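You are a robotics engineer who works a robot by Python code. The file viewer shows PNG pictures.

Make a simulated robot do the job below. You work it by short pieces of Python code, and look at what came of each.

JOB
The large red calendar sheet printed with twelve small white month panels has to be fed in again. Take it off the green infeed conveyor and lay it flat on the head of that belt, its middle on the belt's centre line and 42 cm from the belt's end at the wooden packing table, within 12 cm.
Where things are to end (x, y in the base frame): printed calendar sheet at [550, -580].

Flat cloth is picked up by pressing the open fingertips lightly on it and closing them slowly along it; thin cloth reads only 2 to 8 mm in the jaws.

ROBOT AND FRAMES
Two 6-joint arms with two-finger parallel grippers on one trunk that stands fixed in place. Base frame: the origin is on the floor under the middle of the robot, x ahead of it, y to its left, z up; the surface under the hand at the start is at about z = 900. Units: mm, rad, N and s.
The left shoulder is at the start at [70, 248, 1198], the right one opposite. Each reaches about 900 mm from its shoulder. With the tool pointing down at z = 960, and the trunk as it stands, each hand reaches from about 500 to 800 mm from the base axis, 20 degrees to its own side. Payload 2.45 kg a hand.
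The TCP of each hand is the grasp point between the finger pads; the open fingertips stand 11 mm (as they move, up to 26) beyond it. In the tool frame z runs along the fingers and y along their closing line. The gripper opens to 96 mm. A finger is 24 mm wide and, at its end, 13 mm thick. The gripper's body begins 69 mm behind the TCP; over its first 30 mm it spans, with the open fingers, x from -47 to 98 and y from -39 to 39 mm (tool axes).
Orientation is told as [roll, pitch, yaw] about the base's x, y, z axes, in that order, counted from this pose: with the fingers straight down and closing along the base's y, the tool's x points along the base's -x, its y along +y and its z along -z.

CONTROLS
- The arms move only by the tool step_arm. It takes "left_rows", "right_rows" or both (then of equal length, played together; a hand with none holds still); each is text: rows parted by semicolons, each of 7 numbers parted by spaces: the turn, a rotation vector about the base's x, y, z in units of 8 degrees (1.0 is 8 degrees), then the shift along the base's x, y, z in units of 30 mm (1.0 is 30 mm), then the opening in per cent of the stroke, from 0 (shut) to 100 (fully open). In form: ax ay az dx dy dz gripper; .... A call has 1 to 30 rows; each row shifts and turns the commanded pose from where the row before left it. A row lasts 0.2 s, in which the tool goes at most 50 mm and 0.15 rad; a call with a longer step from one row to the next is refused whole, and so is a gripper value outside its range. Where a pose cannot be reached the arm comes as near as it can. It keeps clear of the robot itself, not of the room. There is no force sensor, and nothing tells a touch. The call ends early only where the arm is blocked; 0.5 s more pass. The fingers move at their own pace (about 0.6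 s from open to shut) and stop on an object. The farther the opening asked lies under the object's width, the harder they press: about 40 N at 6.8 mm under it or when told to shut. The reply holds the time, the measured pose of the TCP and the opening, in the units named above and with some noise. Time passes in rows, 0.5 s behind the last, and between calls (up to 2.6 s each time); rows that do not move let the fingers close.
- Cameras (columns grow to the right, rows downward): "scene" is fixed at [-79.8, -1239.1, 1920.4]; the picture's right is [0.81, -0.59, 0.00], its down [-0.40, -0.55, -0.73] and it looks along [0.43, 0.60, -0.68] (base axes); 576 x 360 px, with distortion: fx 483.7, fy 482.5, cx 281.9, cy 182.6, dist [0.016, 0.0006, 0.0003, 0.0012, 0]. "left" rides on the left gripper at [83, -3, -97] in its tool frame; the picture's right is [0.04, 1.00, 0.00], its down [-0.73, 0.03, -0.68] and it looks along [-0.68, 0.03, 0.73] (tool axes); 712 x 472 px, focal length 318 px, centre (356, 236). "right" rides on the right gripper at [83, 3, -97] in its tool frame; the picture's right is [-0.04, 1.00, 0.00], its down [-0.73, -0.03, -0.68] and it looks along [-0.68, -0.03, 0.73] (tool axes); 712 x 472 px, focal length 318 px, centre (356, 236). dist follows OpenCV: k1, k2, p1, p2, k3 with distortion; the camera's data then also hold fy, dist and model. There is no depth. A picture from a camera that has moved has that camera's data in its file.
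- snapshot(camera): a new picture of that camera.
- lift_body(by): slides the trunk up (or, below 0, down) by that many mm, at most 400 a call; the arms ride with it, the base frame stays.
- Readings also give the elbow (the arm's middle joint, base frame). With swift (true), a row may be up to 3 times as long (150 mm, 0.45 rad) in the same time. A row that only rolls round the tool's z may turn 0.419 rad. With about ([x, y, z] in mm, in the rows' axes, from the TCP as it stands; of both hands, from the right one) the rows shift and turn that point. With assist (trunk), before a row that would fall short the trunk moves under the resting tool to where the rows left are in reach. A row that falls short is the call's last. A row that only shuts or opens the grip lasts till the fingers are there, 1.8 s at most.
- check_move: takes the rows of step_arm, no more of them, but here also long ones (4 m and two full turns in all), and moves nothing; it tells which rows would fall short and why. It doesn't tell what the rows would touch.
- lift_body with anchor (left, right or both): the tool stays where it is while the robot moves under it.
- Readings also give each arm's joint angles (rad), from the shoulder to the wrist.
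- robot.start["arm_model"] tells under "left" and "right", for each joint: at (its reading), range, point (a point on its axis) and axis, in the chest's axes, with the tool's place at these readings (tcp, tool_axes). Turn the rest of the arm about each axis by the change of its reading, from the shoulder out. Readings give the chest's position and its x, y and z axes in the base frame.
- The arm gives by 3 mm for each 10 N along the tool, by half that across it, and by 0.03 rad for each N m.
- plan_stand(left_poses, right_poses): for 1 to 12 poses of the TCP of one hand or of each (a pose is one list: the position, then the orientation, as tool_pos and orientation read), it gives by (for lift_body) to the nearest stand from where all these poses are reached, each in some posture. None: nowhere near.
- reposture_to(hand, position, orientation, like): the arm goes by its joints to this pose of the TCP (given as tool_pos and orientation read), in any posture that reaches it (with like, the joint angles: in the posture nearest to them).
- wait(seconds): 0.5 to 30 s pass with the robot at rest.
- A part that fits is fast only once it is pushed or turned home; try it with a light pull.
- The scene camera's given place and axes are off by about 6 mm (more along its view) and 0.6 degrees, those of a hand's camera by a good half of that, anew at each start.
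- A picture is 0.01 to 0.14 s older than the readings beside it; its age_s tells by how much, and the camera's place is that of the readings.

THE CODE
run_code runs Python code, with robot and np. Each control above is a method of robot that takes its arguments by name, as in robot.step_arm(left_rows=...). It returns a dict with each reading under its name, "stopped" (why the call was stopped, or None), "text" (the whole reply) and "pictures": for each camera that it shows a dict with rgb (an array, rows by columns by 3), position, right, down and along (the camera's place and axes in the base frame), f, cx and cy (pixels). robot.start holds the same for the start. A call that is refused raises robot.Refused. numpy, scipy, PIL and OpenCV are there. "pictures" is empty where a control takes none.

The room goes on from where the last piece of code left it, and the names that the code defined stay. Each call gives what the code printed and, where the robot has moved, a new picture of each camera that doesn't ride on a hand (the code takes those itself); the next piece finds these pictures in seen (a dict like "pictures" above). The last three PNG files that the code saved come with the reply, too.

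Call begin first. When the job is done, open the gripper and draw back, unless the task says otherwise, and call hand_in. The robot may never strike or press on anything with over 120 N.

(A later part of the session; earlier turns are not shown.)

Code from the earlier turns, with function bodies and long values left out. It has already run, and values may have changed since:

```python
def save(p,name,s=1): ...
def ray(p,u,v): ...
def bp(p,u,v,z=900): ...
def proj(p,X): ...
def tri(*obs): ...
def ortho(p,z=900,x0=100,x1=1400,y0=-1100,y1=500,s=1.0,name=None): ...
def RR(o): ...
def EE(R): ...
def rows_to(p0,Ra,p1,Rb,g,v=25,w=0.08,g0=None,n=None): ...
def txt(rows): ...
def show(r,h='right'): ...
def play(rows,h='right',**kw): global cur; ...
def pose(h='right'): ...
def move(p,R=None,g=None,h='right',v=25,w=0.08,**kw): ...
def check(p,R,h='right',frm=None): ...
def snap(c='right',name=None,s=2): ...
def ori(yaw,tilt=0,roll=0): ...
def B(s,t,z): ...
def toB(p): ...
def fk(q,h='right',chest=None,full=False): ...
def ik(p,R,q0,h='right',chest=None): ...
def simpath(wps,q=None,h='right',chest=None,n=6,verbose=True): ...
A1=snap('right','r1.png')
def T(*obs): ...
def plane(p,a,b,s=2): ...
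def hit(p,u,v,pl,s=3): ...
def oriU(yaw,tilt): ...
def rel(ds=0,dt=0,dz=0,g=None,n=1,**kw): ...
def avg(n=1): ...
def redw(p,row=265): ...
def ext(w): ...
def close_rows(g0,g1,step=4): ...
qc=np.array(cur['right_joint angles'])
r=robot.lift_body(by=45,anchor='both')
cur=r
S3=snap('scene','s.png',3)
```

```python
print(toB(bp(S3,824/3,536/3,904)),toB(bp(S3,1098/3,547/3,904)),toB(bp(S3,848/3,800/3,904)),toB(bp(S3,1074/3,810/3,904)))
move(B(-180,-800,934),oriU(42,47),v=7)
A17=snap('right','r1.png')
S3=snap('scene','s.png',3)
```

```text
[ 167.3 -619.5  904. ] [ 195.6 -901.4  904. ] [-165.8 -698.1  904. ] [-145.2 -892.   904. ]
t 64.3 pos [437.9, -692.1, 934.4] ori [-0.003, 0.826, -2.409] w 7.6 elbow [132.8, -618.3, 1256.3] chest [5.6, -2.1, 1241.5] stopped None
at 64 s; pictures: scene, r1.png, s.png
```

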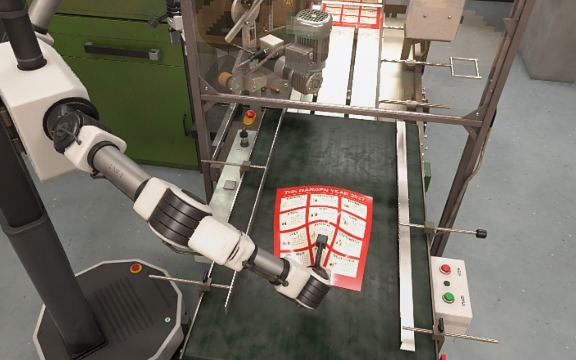

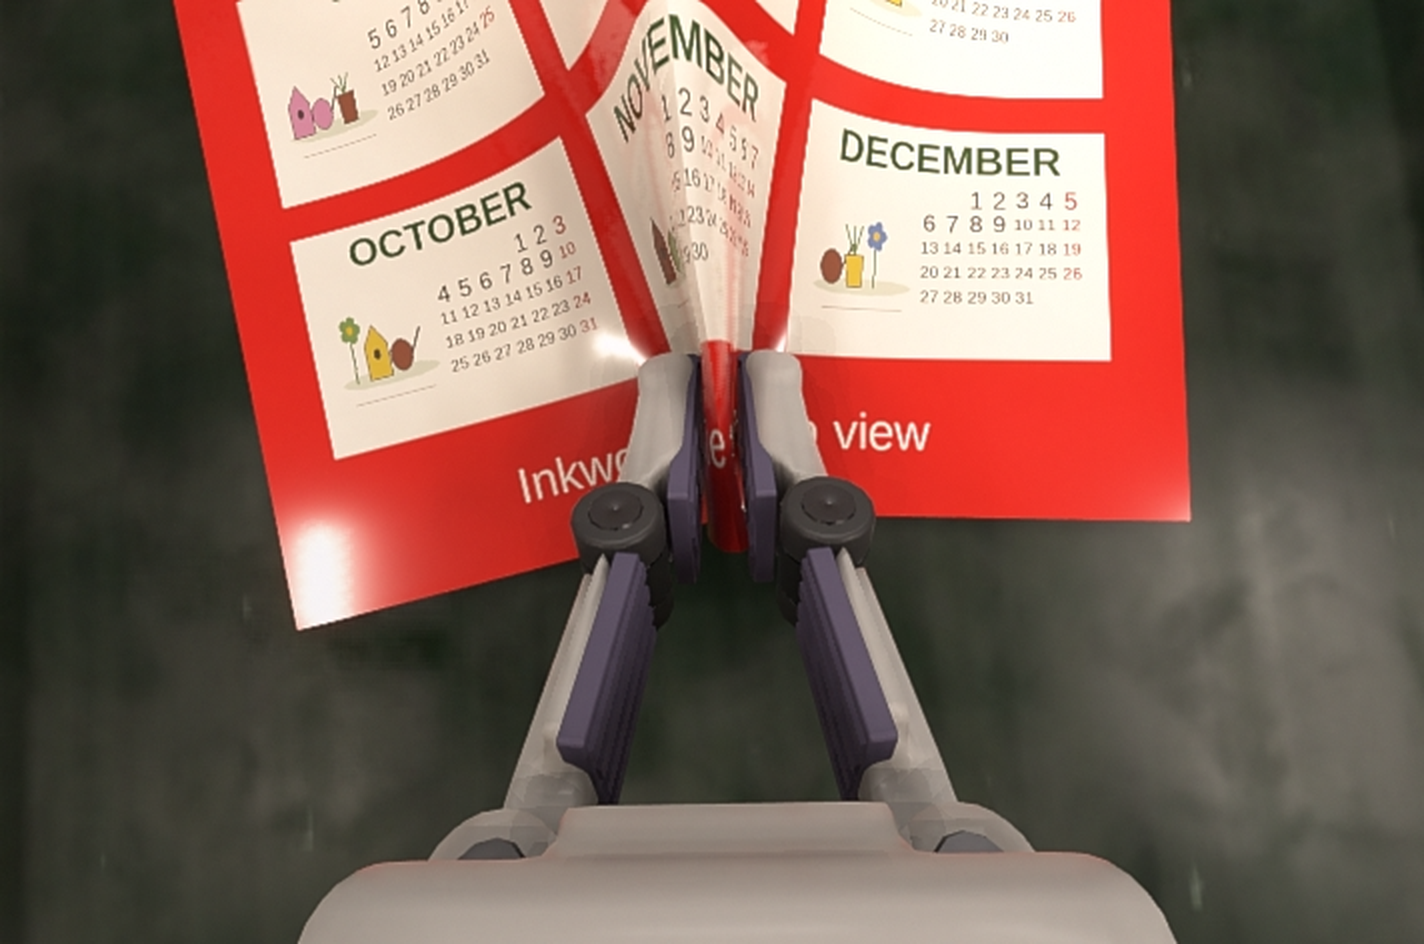

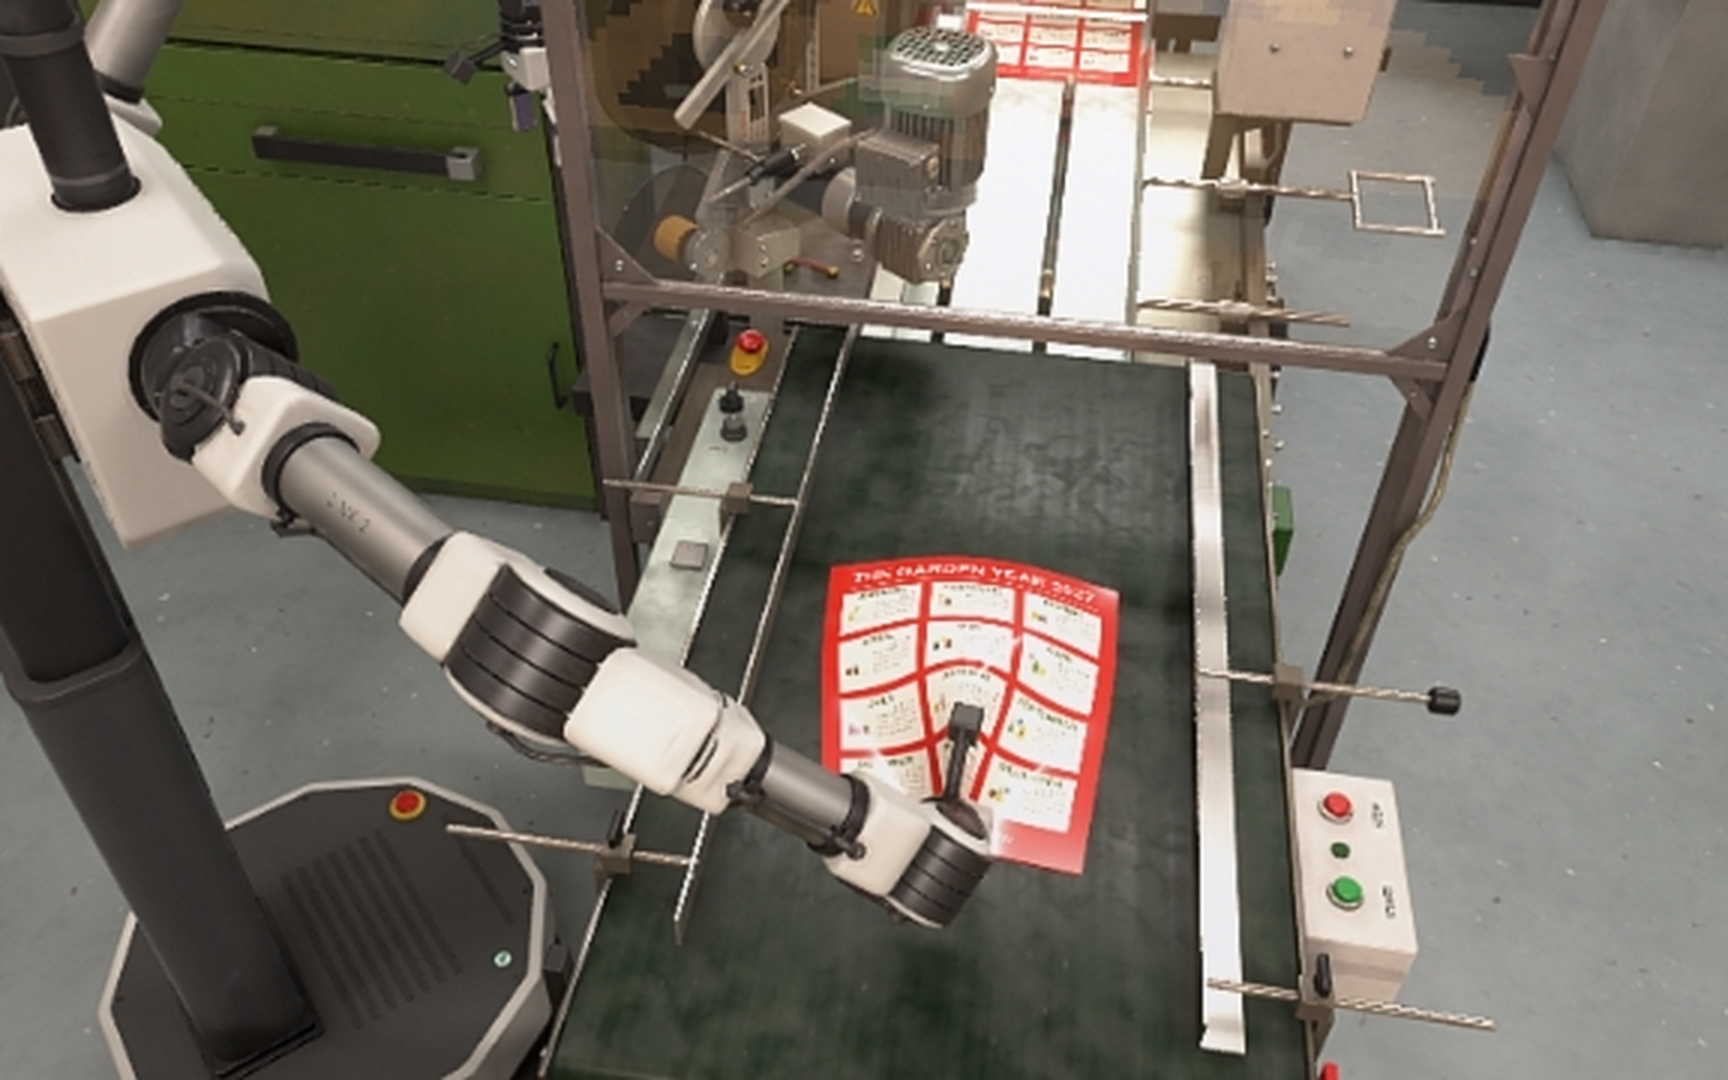

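```python
print(toB(bp(S3,831/3,565/3,904)),toB(bp(S3,1120/3,591/3,904)),toB(bp(S3,1083/3,874/3,904)))
play([[0,0,0,0,0,0,g] for g in np.linspace(10,100,19)]+[[0,0,0,0,0,0,100]]*2)
A18=snap('right','r1.png')
move(B(-150,-810,1020),oriU(43,47),v=12)
A19=snap('right','r2.png')
S3=snap('scene','s.png',3)
```

```text
[ 125.  -634.1  904. ] [ 133.7 -925.2  904. ] [-209.8 -902.2  904. ]
t 68.6 pos [438.6, -693.5, 933.3] ori [-0.003, 0.819, -2.407] w 95.5 elbow [135.2, -619.2, 1258.7] chest [3.3, -2.7, 1241.4] stopped None
t 70.4 pos [453.2, -687.2, 967.0] ori [-0.003, 0.819, -2.407] w 95.5 elbow [96.2, -622.4, 1221.2] chest [3.4, -2.7, 1241.8] stopped None
at 70 s; pictures: scene, r1.png, r2.png, s.png
```

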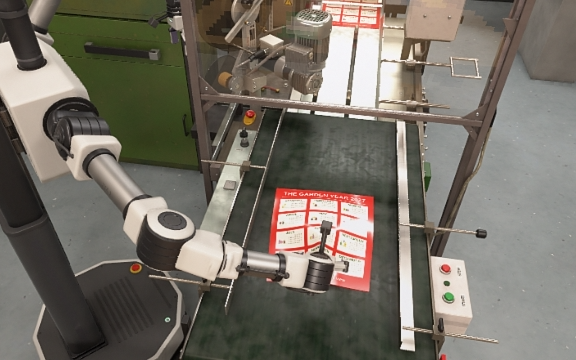

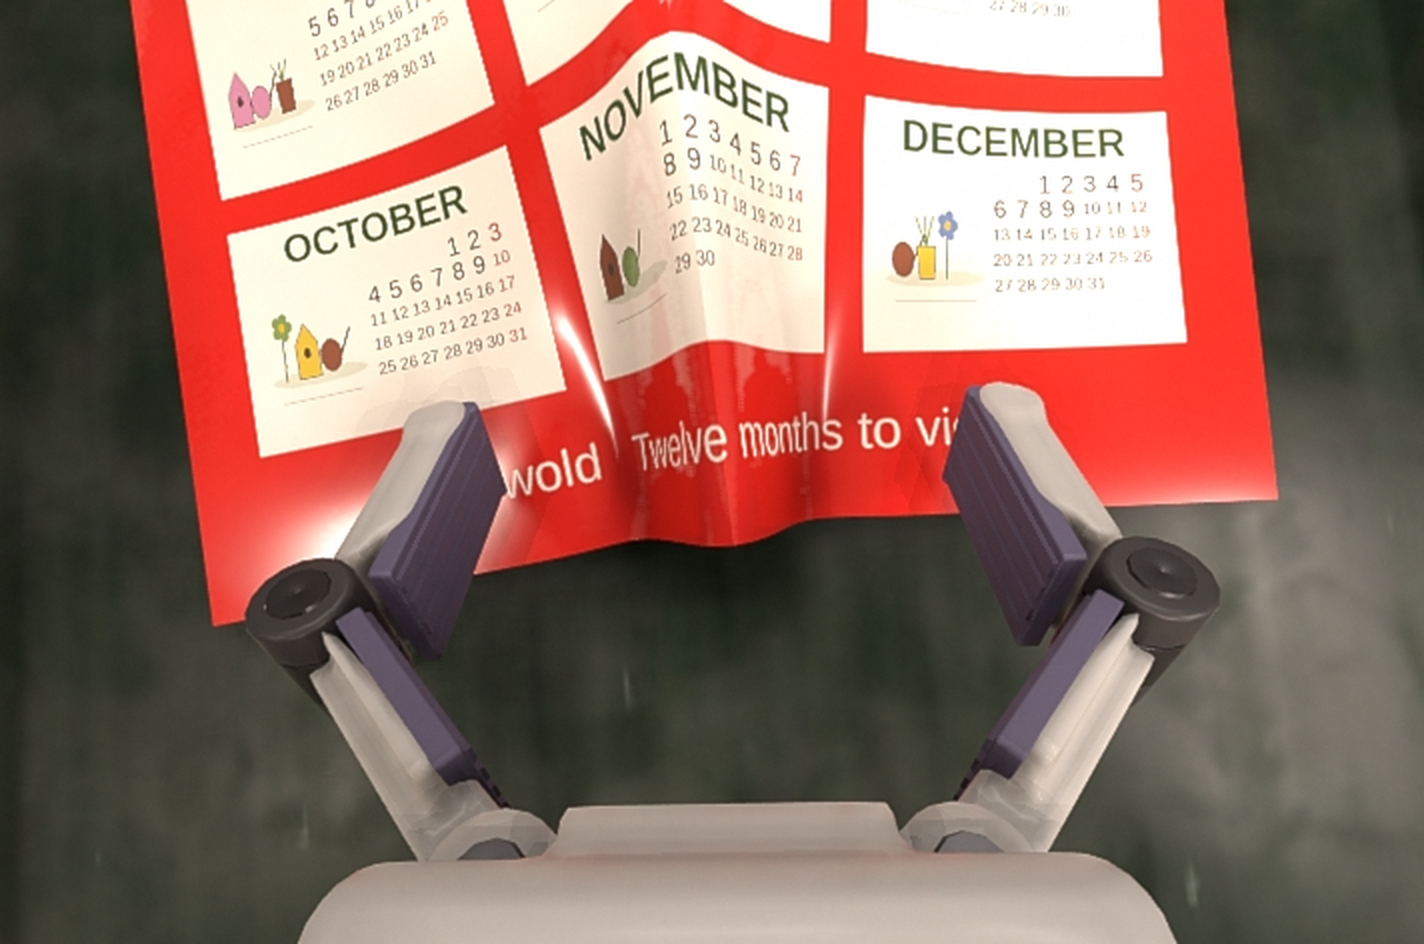

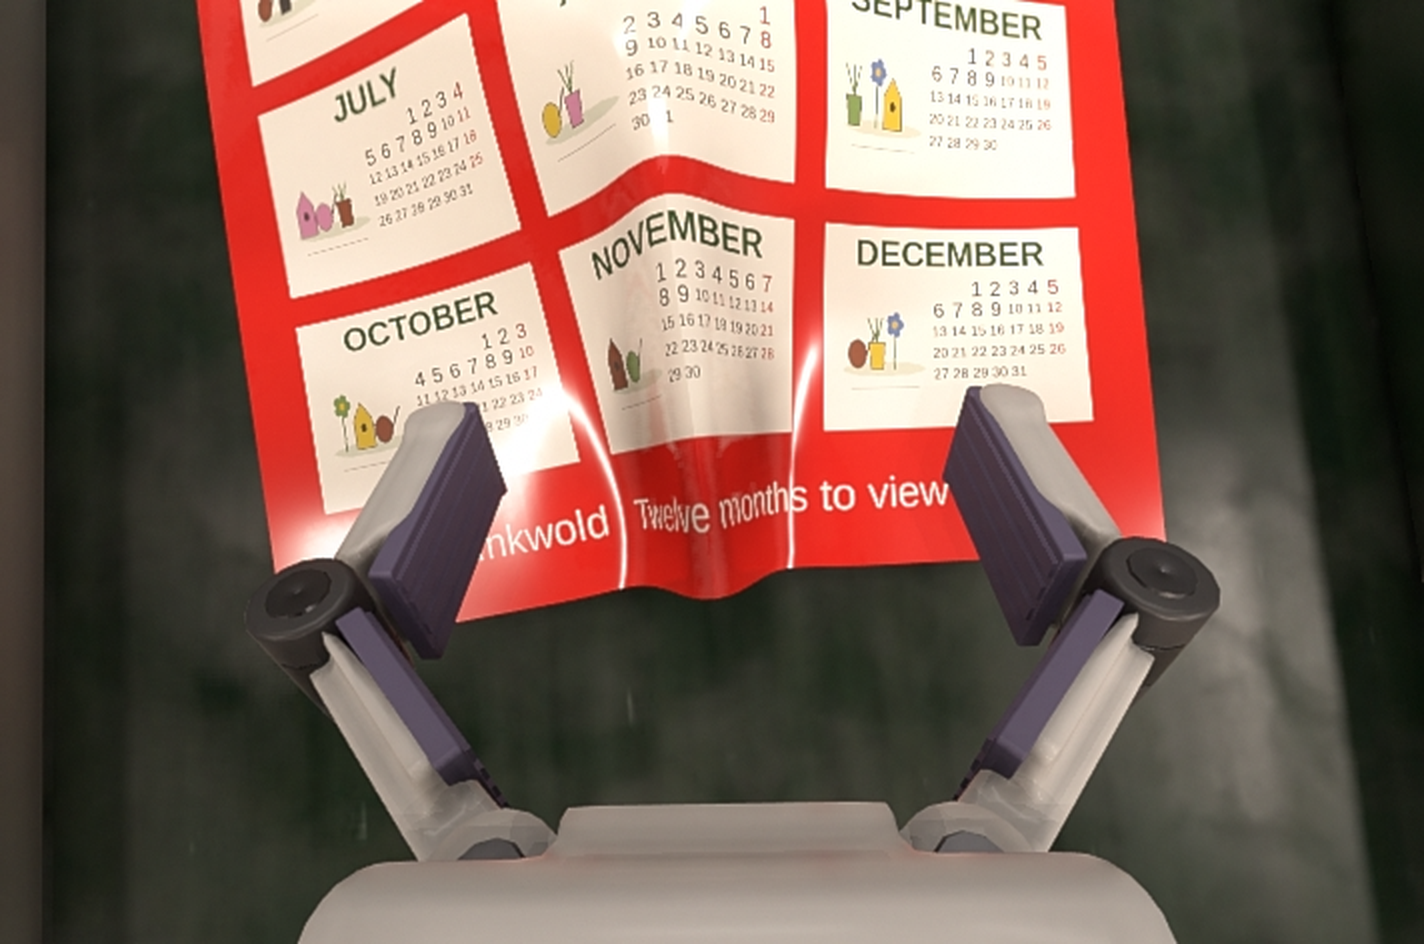

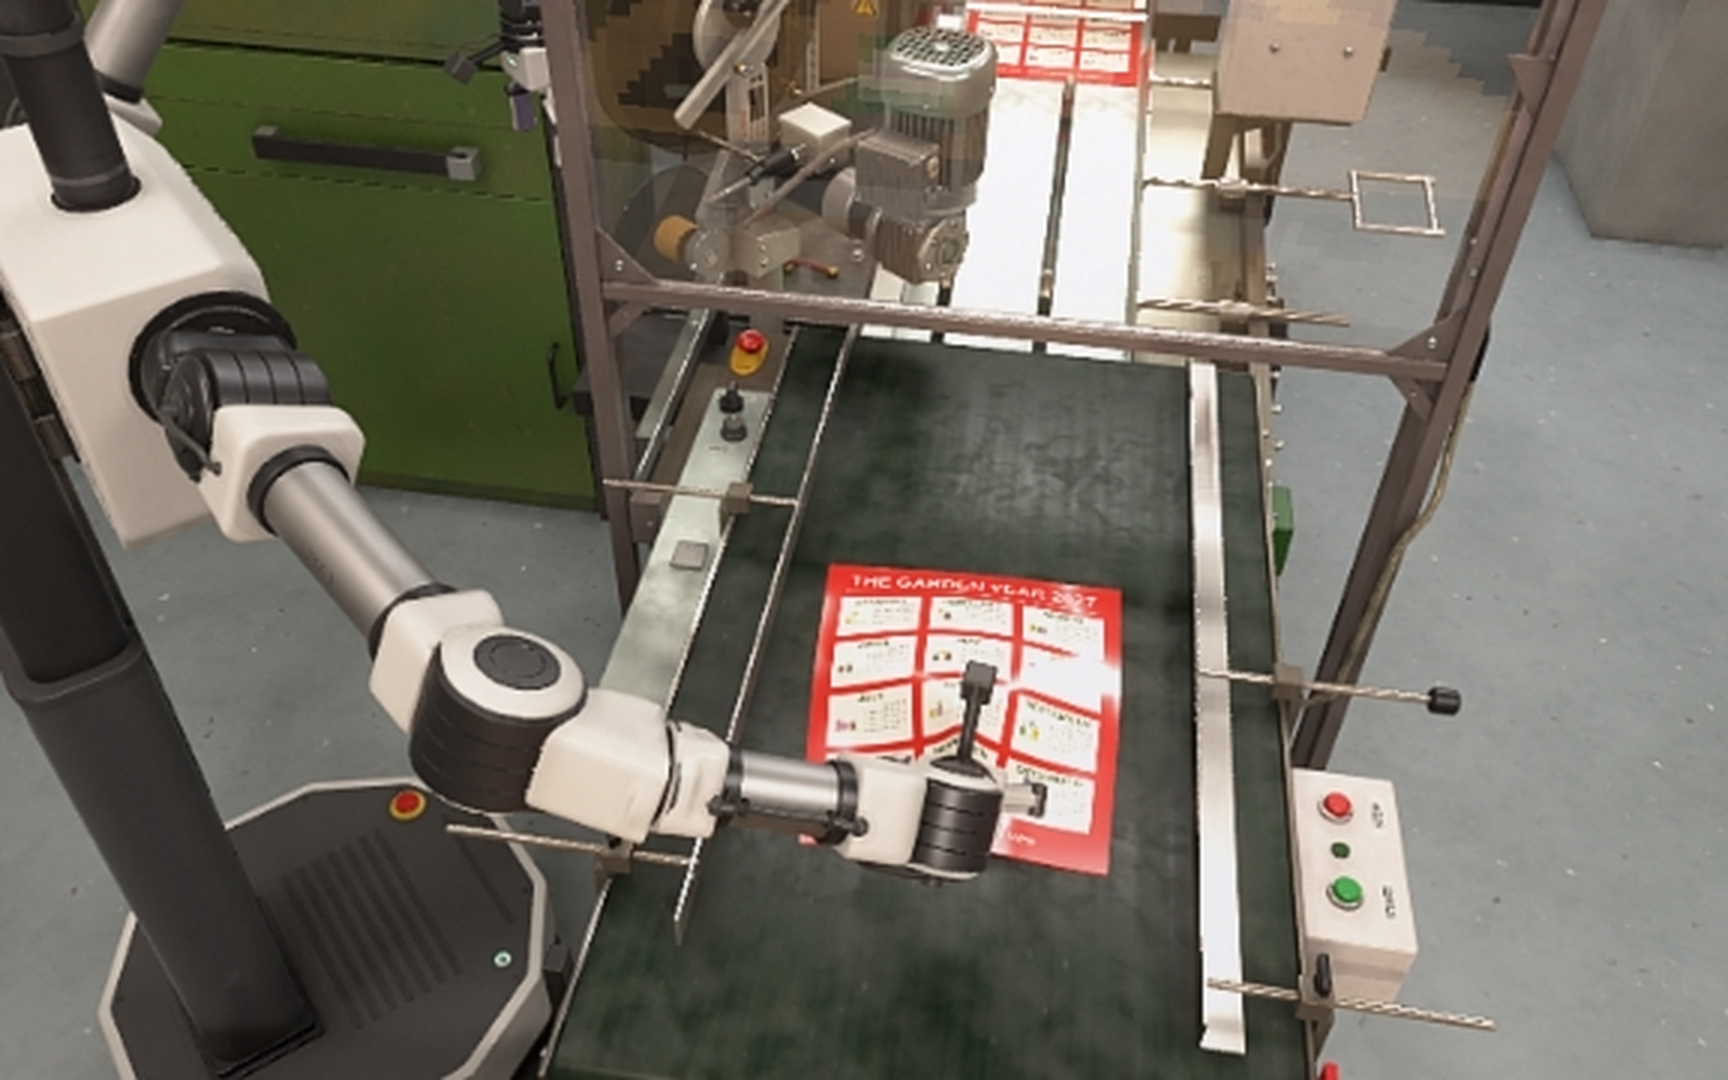

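```python
print(cur['text'])
for n,(u,v) in dict(nl=(212,626),nr=(1278,499),bl=(635,540),br=(810,520)).items(): print(n,toB(bp(A18,u/2,v/2,904)))
print('ridge',T((A18,728,546,2),(A19,712,599,2)))
print('ridge',T((A18,672,31,2),(A19,668,193,2)))
qc=np.array(cur['right_joint angles'])
for s_,z in [(-175,940),(-172,925),(-165,925),(-120,960),(-60,1000),(-20,1060)]:
  for tilt in [47,35]:
    q,e=ik(B(s_,-800,z),oriU(45,tilt),qc);print(s_,z,tilt,q.round(2),round(e,1))
```

```text
time_s: 70.4
left_tool_pos: [564.0, 246.9, 1131.1]
left_orientation: [0.001, 0.001, -0.001]
left_gripper_width: 96.0
left_joint angles: [2.525, 0.003, 0.0, 1.712, -0.003, -0.812, 0.0]
left_elbow: [314.0, 252.4, 1529.8]
right_tool_pos: [453.2, -687.2, 967.0]
right_orientation: [-0.003, 0.819, -2.407]
right_gripper_width: 95.5
right_joint angles: [2.719, 1.59, 0.0, 1.124, -0.49, -1.059, 1.503]
right_elbow: [96.2, -622.4, 1221.2]
right hand out of reach, approached as far as the arm can: row 4 (row 4: the arm can't take that pose from this posture; short by 9.0 mm and 0.0 rad)
right joints allow a turn about the tool's z of: [1.571, -4.538]
trunk travel left (down, up): [-727.0, 113.0]
chest position: [3.4, -2.7, 1241.8]
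chest axes: [[1.0, 0.0, -0.003], [0.0, 1.0, 0.0022], [0.003, -0.0022, 1.0]]
nl [-209.3 -672.   904. ]
nr [-198.1 -935.5  904. ]
bl [-196.  -779.4  904. ]
br [-194.4 -822.8  904. ]
ridge (array([ 428.1, -706.9,  951.1]), array([-197.1, -802.6,  951.1]), [0.1, 0.1])
ridge (array([ 493.1, -637.9,  951. ]), array([-102.4, -799.7,  951. ]), [0.1, 0.1])
-175 940 47 [ 2.97  1.77  0.    1.05 -0.81 -1.2   1.56] 3.1
-175 940 35 [ 2.39  1.38  0.    1.14 -0.29 -0.94  1.39] 0.0
-172 925 47 [ 2.97  1.8   0.    1.06 -0.83 -1.18  1.56] 6.8
-172 925 35 [ 2.26  1.32  0.    1.12 -0.12 -0.91  1.28] 0.0
-165 925 47 [ 2.97  1.8   0.    1.08 -0.83 -1.17  1.57] 7.8
-165 925 35 [ 2.25  1.31  0.    1.13 -0.11 -0.9   1.28] 0.0
-120 960 47 [ 2.97  1.74  0.    1.23 -0.84 -1.08  1.71] 10.1
-120 960 35 [ 2.39  1.29  0.    1.24 -0.26 -0.85  1.47] 0.0
-60 1000 47 [ 2.38  1.23  0.    1.28  0.06 -0.85  1.3 ] 0.0
-60 1000 35 [ 2.42  1.17  0.    1.32 -0.22 -0.8   1.57] 0.0
-20 1060 47 [ 2.51  1.17  0.    1.34 -0.03 -0.84  1.49] 0.0
-20 1060 35 [ 2.51  1.07  0.    1.36 -0.24 -0.83  1.71] 0.0
at 70 s; pictures: none, as the robot has not moved
```

```python
print(toB(cur['right_tool_pos']))
check(B(-140,-800,970),oriU(45,28))
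q=simpath([(B(-140,-800,970),oriU(45,28)),(B(-170,-801,960),oriU(45,25)),(B(-170,-801,928),oriU(45,25))],n=4)
```

```text
[-165.5 -806.4  967. ]
every row is in reach
[-160.3 -802.1  969.4] [ 2.65  1.52  0.    1.17 -0.48 -1.01  1.53] 0.0 elb [-365.7 -517.2 1245.6] wr [-299.  -796.8 1122.5]
[-153.5 -801.4  969.6] [ 2.6   1.46  0.    1.2  -0.51 -0.97  1.58] 0.0 elb [-356.1 -524.1 1263.3] wr [-279.2 -798.  1133.6]
[-146.8 -800.7  969.8] [ 2.56  1.39  0.    1.24 -0.54 -0.93  1.63] 0.0 elb [-343.9 -531.3 1280.6] wr [-258.5 -799.1 1143.6]
[-140. -800.  970.] [ 2.52  1.33  0.    1.27 -0.57 -0.91  1.69] 0.0 elb [-329.5 -538.6 1296.9] wr [-237.  -800.1 1152.4]
[-147.5 -800.3  967.5] [ 2.52  1.34  0.    1.26 -0.6  -0.92  1.7 ] 0.0 elb [-332.7 -537.1 1293.7] wr [-242.1 -800.3 1151.2]
[-155.  -800.5  965. ] [ 2.53  1.35  0.    1.25 -0.63 -0.93  1.7 ] 0.0 elb [-335.7 -535.6 1290.4] wr [-247.2 -800.6 1149.9]
[-162.5 -800.8  962.5] [ 2.54  1.37  0.    1.24 -0.66 -0.95  1.71] 0.0 elb [-338.6 -534.1 1287.1] wr [-252.3 -800.8 1148.6]
[-170. -801.  960.] [ 2.55  1.38  0.    1.23 -0.69 -0.96  1.71] 0.0 elb [-341.4 -532.6 1283.9] wr [-257.3 -801.1 1147.2]
[-170. -801.  952.] [ 2.5   1.36  0.    1.22 -0.63 -0.93  1.67] 0.0 elb [-335.4 -536.4 1286.3] wr [-257.3 -801.1 1139.2]
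[-170. -801.  944.] [ 2.44  1.34  0.    1.22 -0.56 -0.9   1.63] 0.0 elb [-329.2 -540.3 1288.1] wr [-257.3 -801.1 1131.2]
[-170. -801.  936.] [ 2.39  1.32  0.    1.21 -0.5  -0.88  1.59] 0.0 elb [-322.7 -544.2 1289.1] wr [-257.3 -801.1 1123.2]
[-170. -801.  928.] [ 2.34  1.3   0.    1.2  -0.43 -0.86  1.54] 0.0 elb [-316.  -548.1 1289.5] wr [-257.3 -801.1 1115.2]
at 70 s; pictures: scene
```

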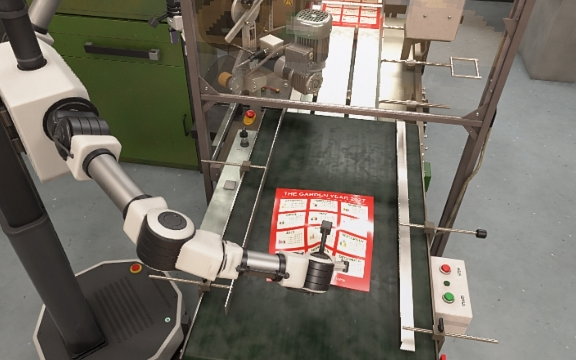

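```python
move(B(-140,-800,972),oriU(45,28),v=8,w=0.05)
move(B(-176,-801,965),oriU(45,25),v=10,w=0.05)
play([[0,0,0,0,0,0,57]]*2)
B1=snap('right','r1.png')
move(B(-176,-801,937),oriU(45,25),v=6)
B2=snap('right','r2.png')
```

```text
t 71.3 pos [453.2, -686.9, 965.4] ori [-0.003, 0.808, -2.398] w 95.5 elbow [95.7, -623.5, 1223.4] chest [3.8, -1.9, 1239.2] stopped None
t 73.5 pos [446.1, -690.1, 965.6] ori [0.012, 0.485, -2.361] w 95.5 elbow [105.3, -624.9, 1244.7] chest [3.5, -3.5, 1244.8] stopped None
t 74.2 pos [445.6, -689.6, 965.4] ori [0.006, 0.486, -2.364] w 55.2 elbow [104.7, -620.6, 1248.1] chest [3.5, -3.7, 1244.7] stopped None
t 76.1 pos [441.7, -690.1, 936.4] ori [0.005, 0.434, -2.348] w 55.2 elbow [138.6, -617.9, 1279.3] chest [3.8, -3.5, 1244.7] stopped None
at 76 s; pictures: scene, r1.png, r2.png
```

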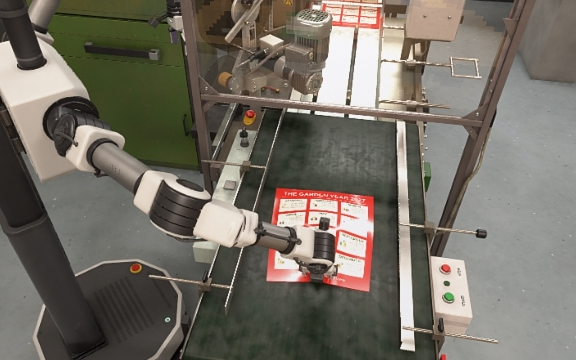

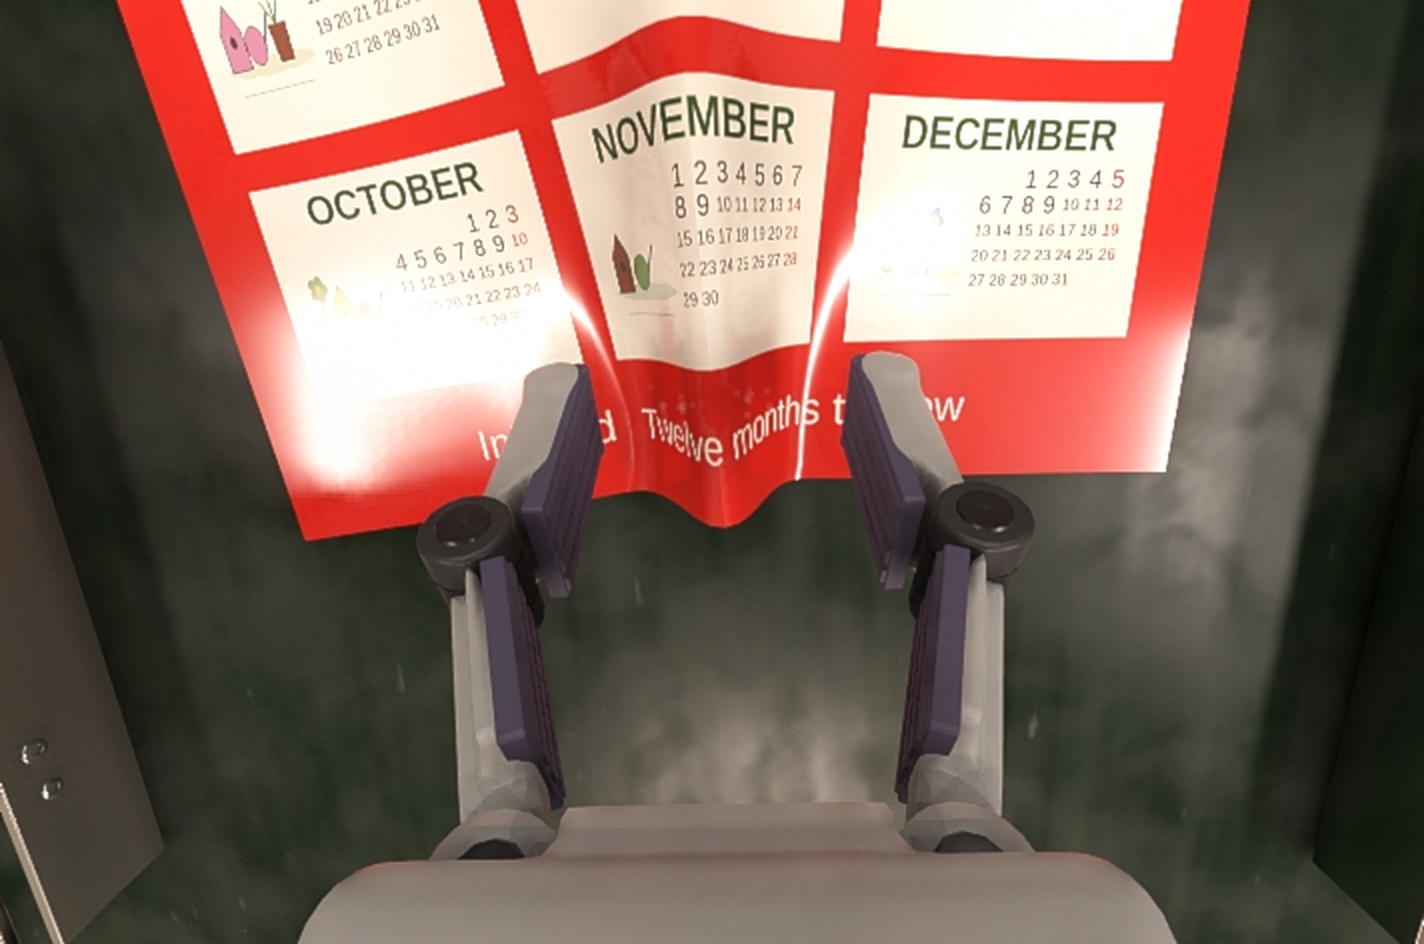

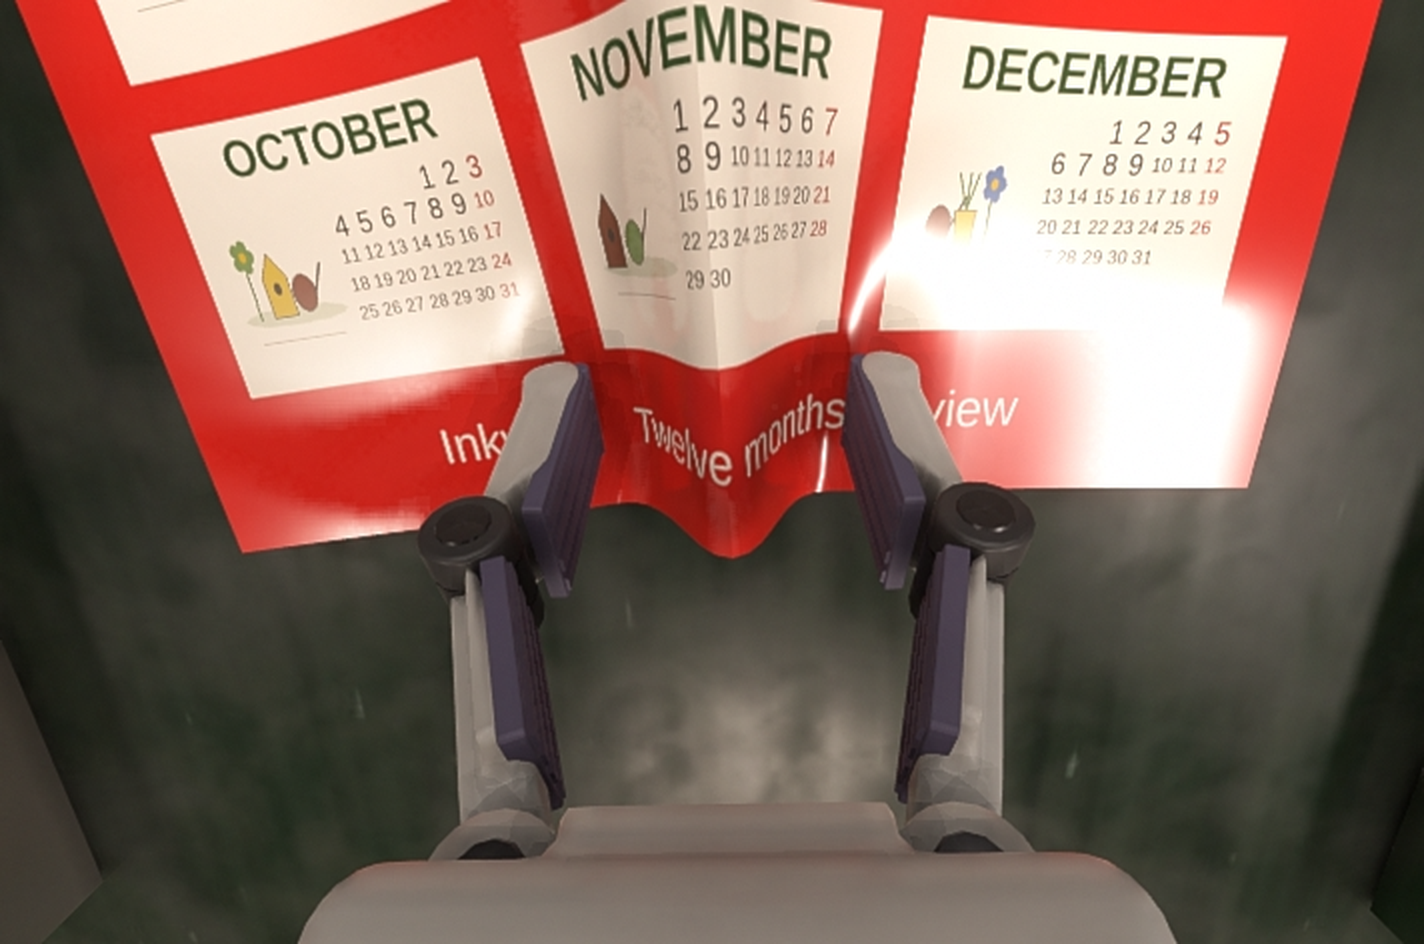

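```python
rel(dz=-6,n=2)
rel(dz=-2);rel(dz=-2)
play(close_rows(57,100,step=3)+[[0,0,0,0,0,0,100]])
print(cur['text'])
B3=snap('right','r1.png')
```

```text
t 76.9 pos [442.3, -690.2, 931.3] ori [0.003, 0.434, -2.348] w 55.2 elbow [145.9, -617.1, 1283.8] chest [3.7, -3.5, 1244.7] stopped None
t 77.4 pos [442.1, -690.5, 930.3] ori [0.006, 0.436, -2.351] w 55.2 elbow [146.3, -617.7, 1284.5] chest [3.6, -3.2, 1244.8] stopped None
t 77.8 pos [442.0, -690.3, 930.1] ori [0.002, 0.436, -2.35] w 55.6 elbow [144.9, -615.1, 1285.0] chest [3.5, -1.7, 1243.4] stopped None
t 83.0 pos [443.4, -686.9, 917.8] ori [-0.006, 0.429, -2.358] w 95.9 elbow [164.8, -607.3, 1289.5] chest [2.4, -2.7, 1243.5] stopped None
time_s: 83.0
left_tool_pos: [563.6, 246.9, 1131.4]
left_orientation: [0.001, 0.001, -0.001]
left_gripper_width: 96.0
left_joint angles: [2.524, 0.003, 0.0, 1.714, -0.003, -0.808, 0.0]
left_elbow: [312.4, 251.0, 1534.2]
right_tool_pos: [443.4, -686.9, 917.8]
right_orientation: [-0.006, 0.429, -2.358]
right_gripper_width: 95.9
right_joint angles: [2.313, 1.302, 0.0, 1.203, -0.422, -0.834, 1.527]
right_elbow: [164.8, -607.3, 1289.5]
right joints allow a turn about the tool's z of: [1.396, -4.538]
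trunk travel left (down, up): [-727.0, 113.0]
chest position: [2.4, -2.7, 1243.5]
chest axes: [[1.0, -0.0001, -0.0026], [0.0001, 1.0, 0.0018], [0.0026, -0.0018, 1.0]]
at 83 s; pictures: scene, r1.png
```

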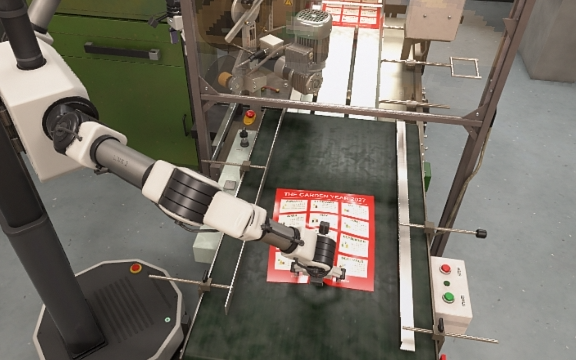

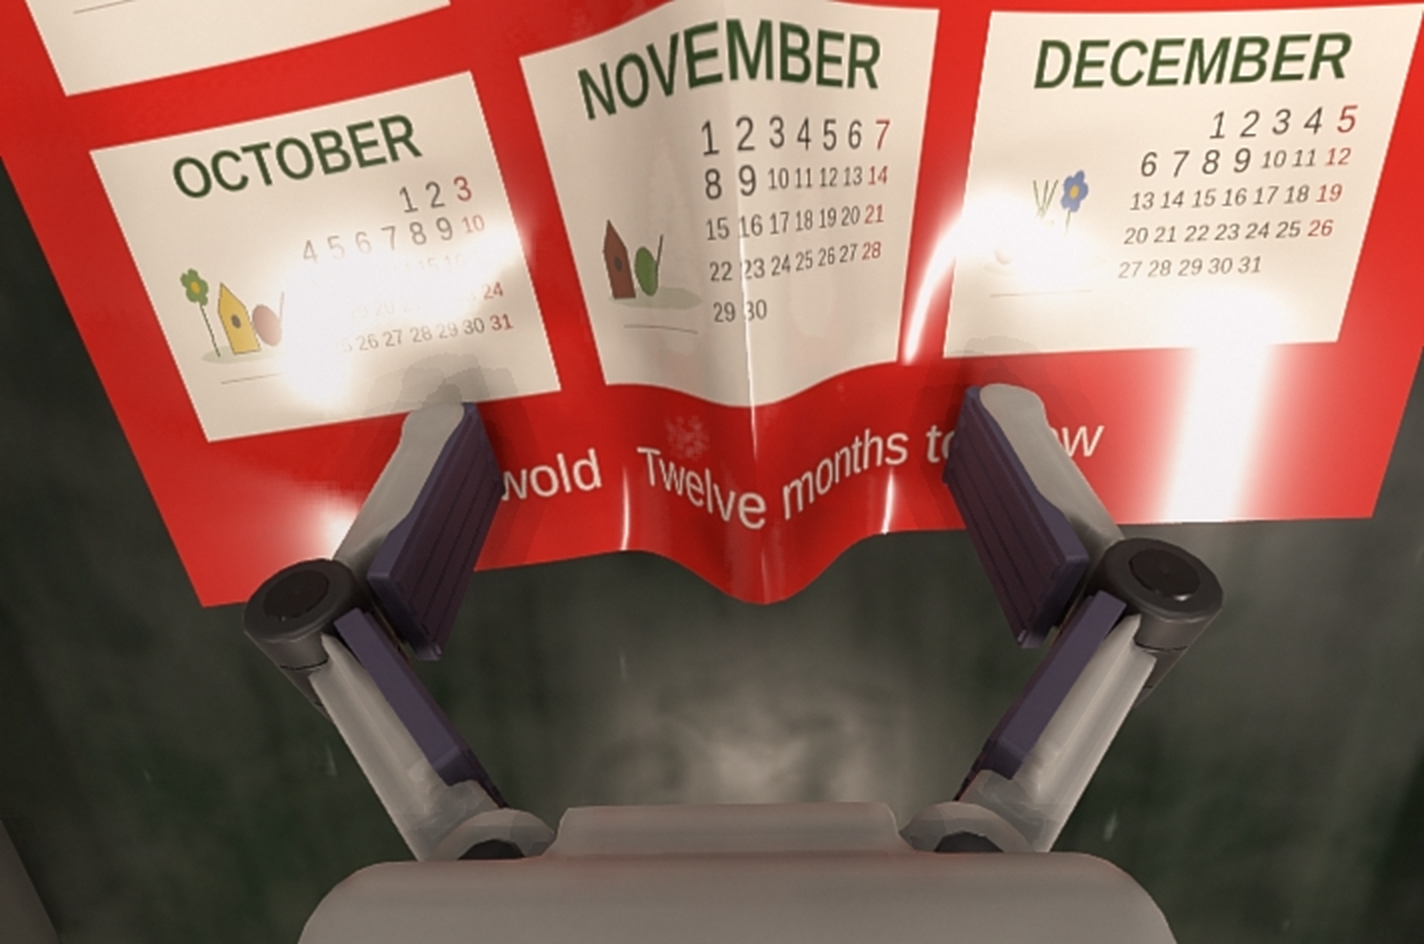

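```python
rel(dz=20,n=3)
C1=snap('right','r1.png')
move(B(-110,-803,965),oriU(45,25),v=10)
C2=snap('right','r2.png')
S3=snap('scene','s.png',3)
```

```text
t 84.1 pos [445.2, -686.2, 937.4] ori [-0.004, 0.429, -2.358] w 95.9 elbow [144.9, -614.3, 1286.3] chest [3.6, -2.8, 1242.7] stopped None
t 86.7 pos [490.4, -648.0, 964.3] ori [0.006, 0.44, -2.355] w 95.9 elbow [184.0, -598.7, 1320.4] chest [3.8, -2.6, 1242.7] stopped None
at 87 s; pictures: scene, r1.png, r2.png, s.png
```

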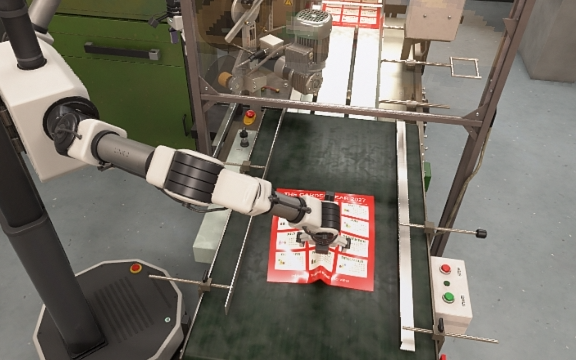

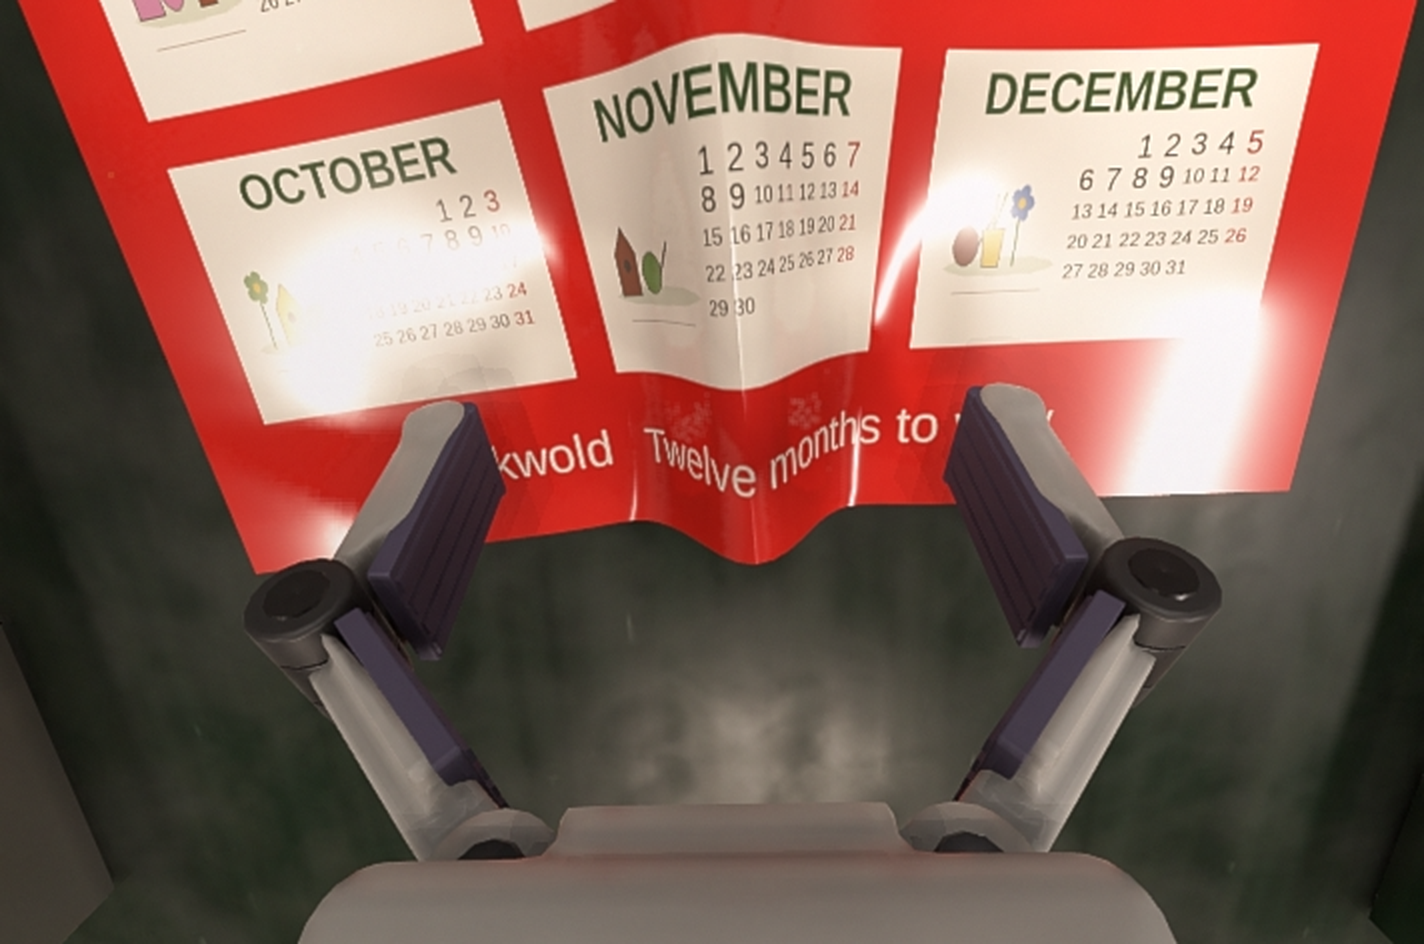

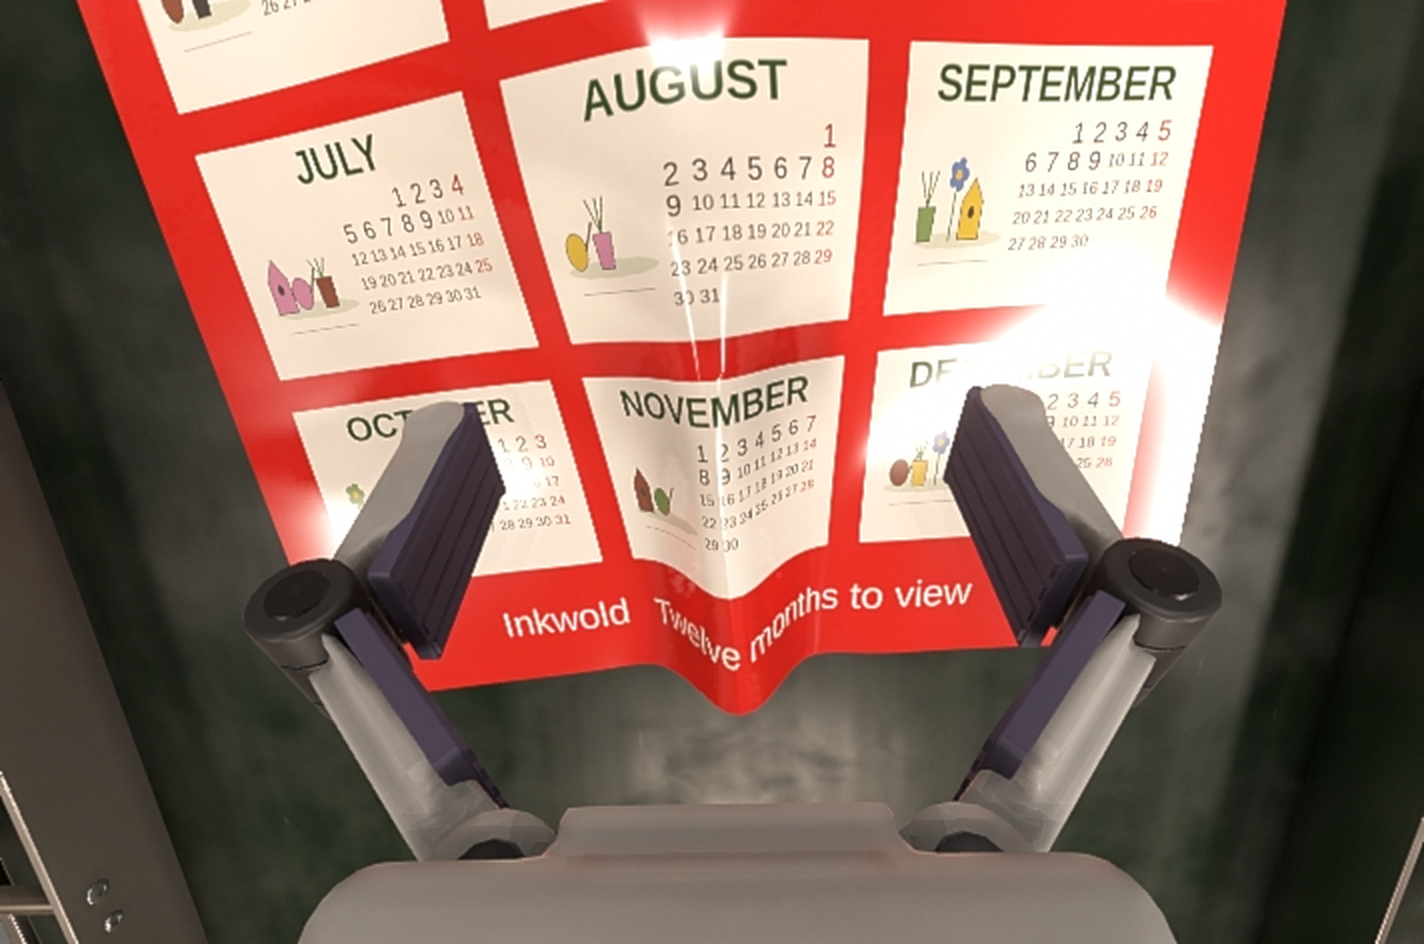

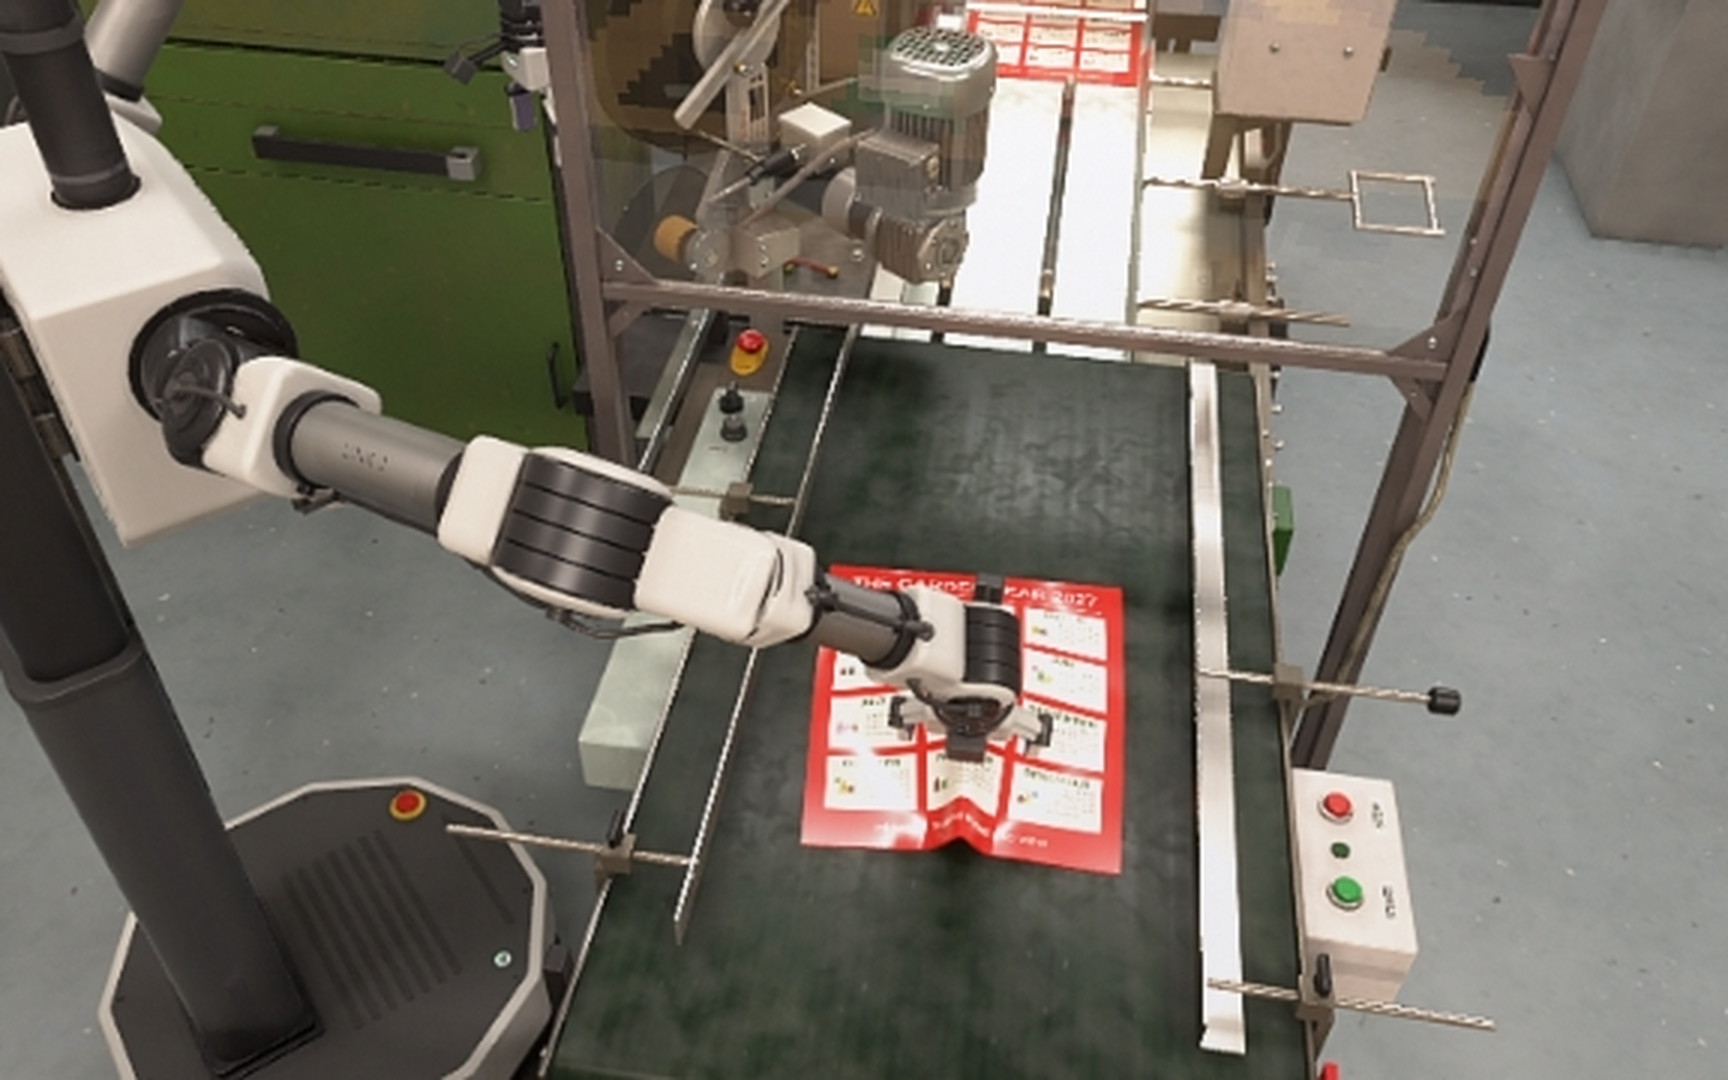

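```python
print('edge',T((C1,756,564,2),(C2,740,715,2)))
print('panel bottom',T((C1,742,390,2),(C2,730,599,2)))
print('panel top',T((C1,722,34,2),(C2,713,381,2)))
print('oct corner',T((C1,577,377,2),(C2,603,561,2)))
move(B(-110,-803,985),oriU(45,25),v=10)
play([[0,0,0,0,0,0,0]]*2)
```

```text
edge (array([ 427.8, -716.1,  924.9]), array([-203.9, -808.9,  924.9]), [0.3, 0.3])
panel bottom (array([ 456.2, -684.5,  930.1]), array([-161.4, -806.6,  930.1]), [0.0, 0.0])
panel top (array([ 498. , -639.5,  936.6]), array([-100.1, -804.3,  936.6]), [0.1, 0.1])
oct corner (array([ 427.2, -656.4,  902.3]), array([-162.1, -766.2,  902.3]), [0.2, 0.2])
t 87.6 pos [489.8, -643.0, 983.3] ori [0.006, 0.44, -2.355] w 95.9 elbow [163.2, -603.7, 1320.6] chest [3.5, -2.6, 1242.7] stopped None
t 88.7 pos [490.1, -642.8, 983.4] ori [0.001, 0.441, -2.356] w 0.0 elbow [169.1, -606.2, 1322.8] chest [3.7, -2.7, 1242.7] stopped None
at 89 s; pictures: scene
```

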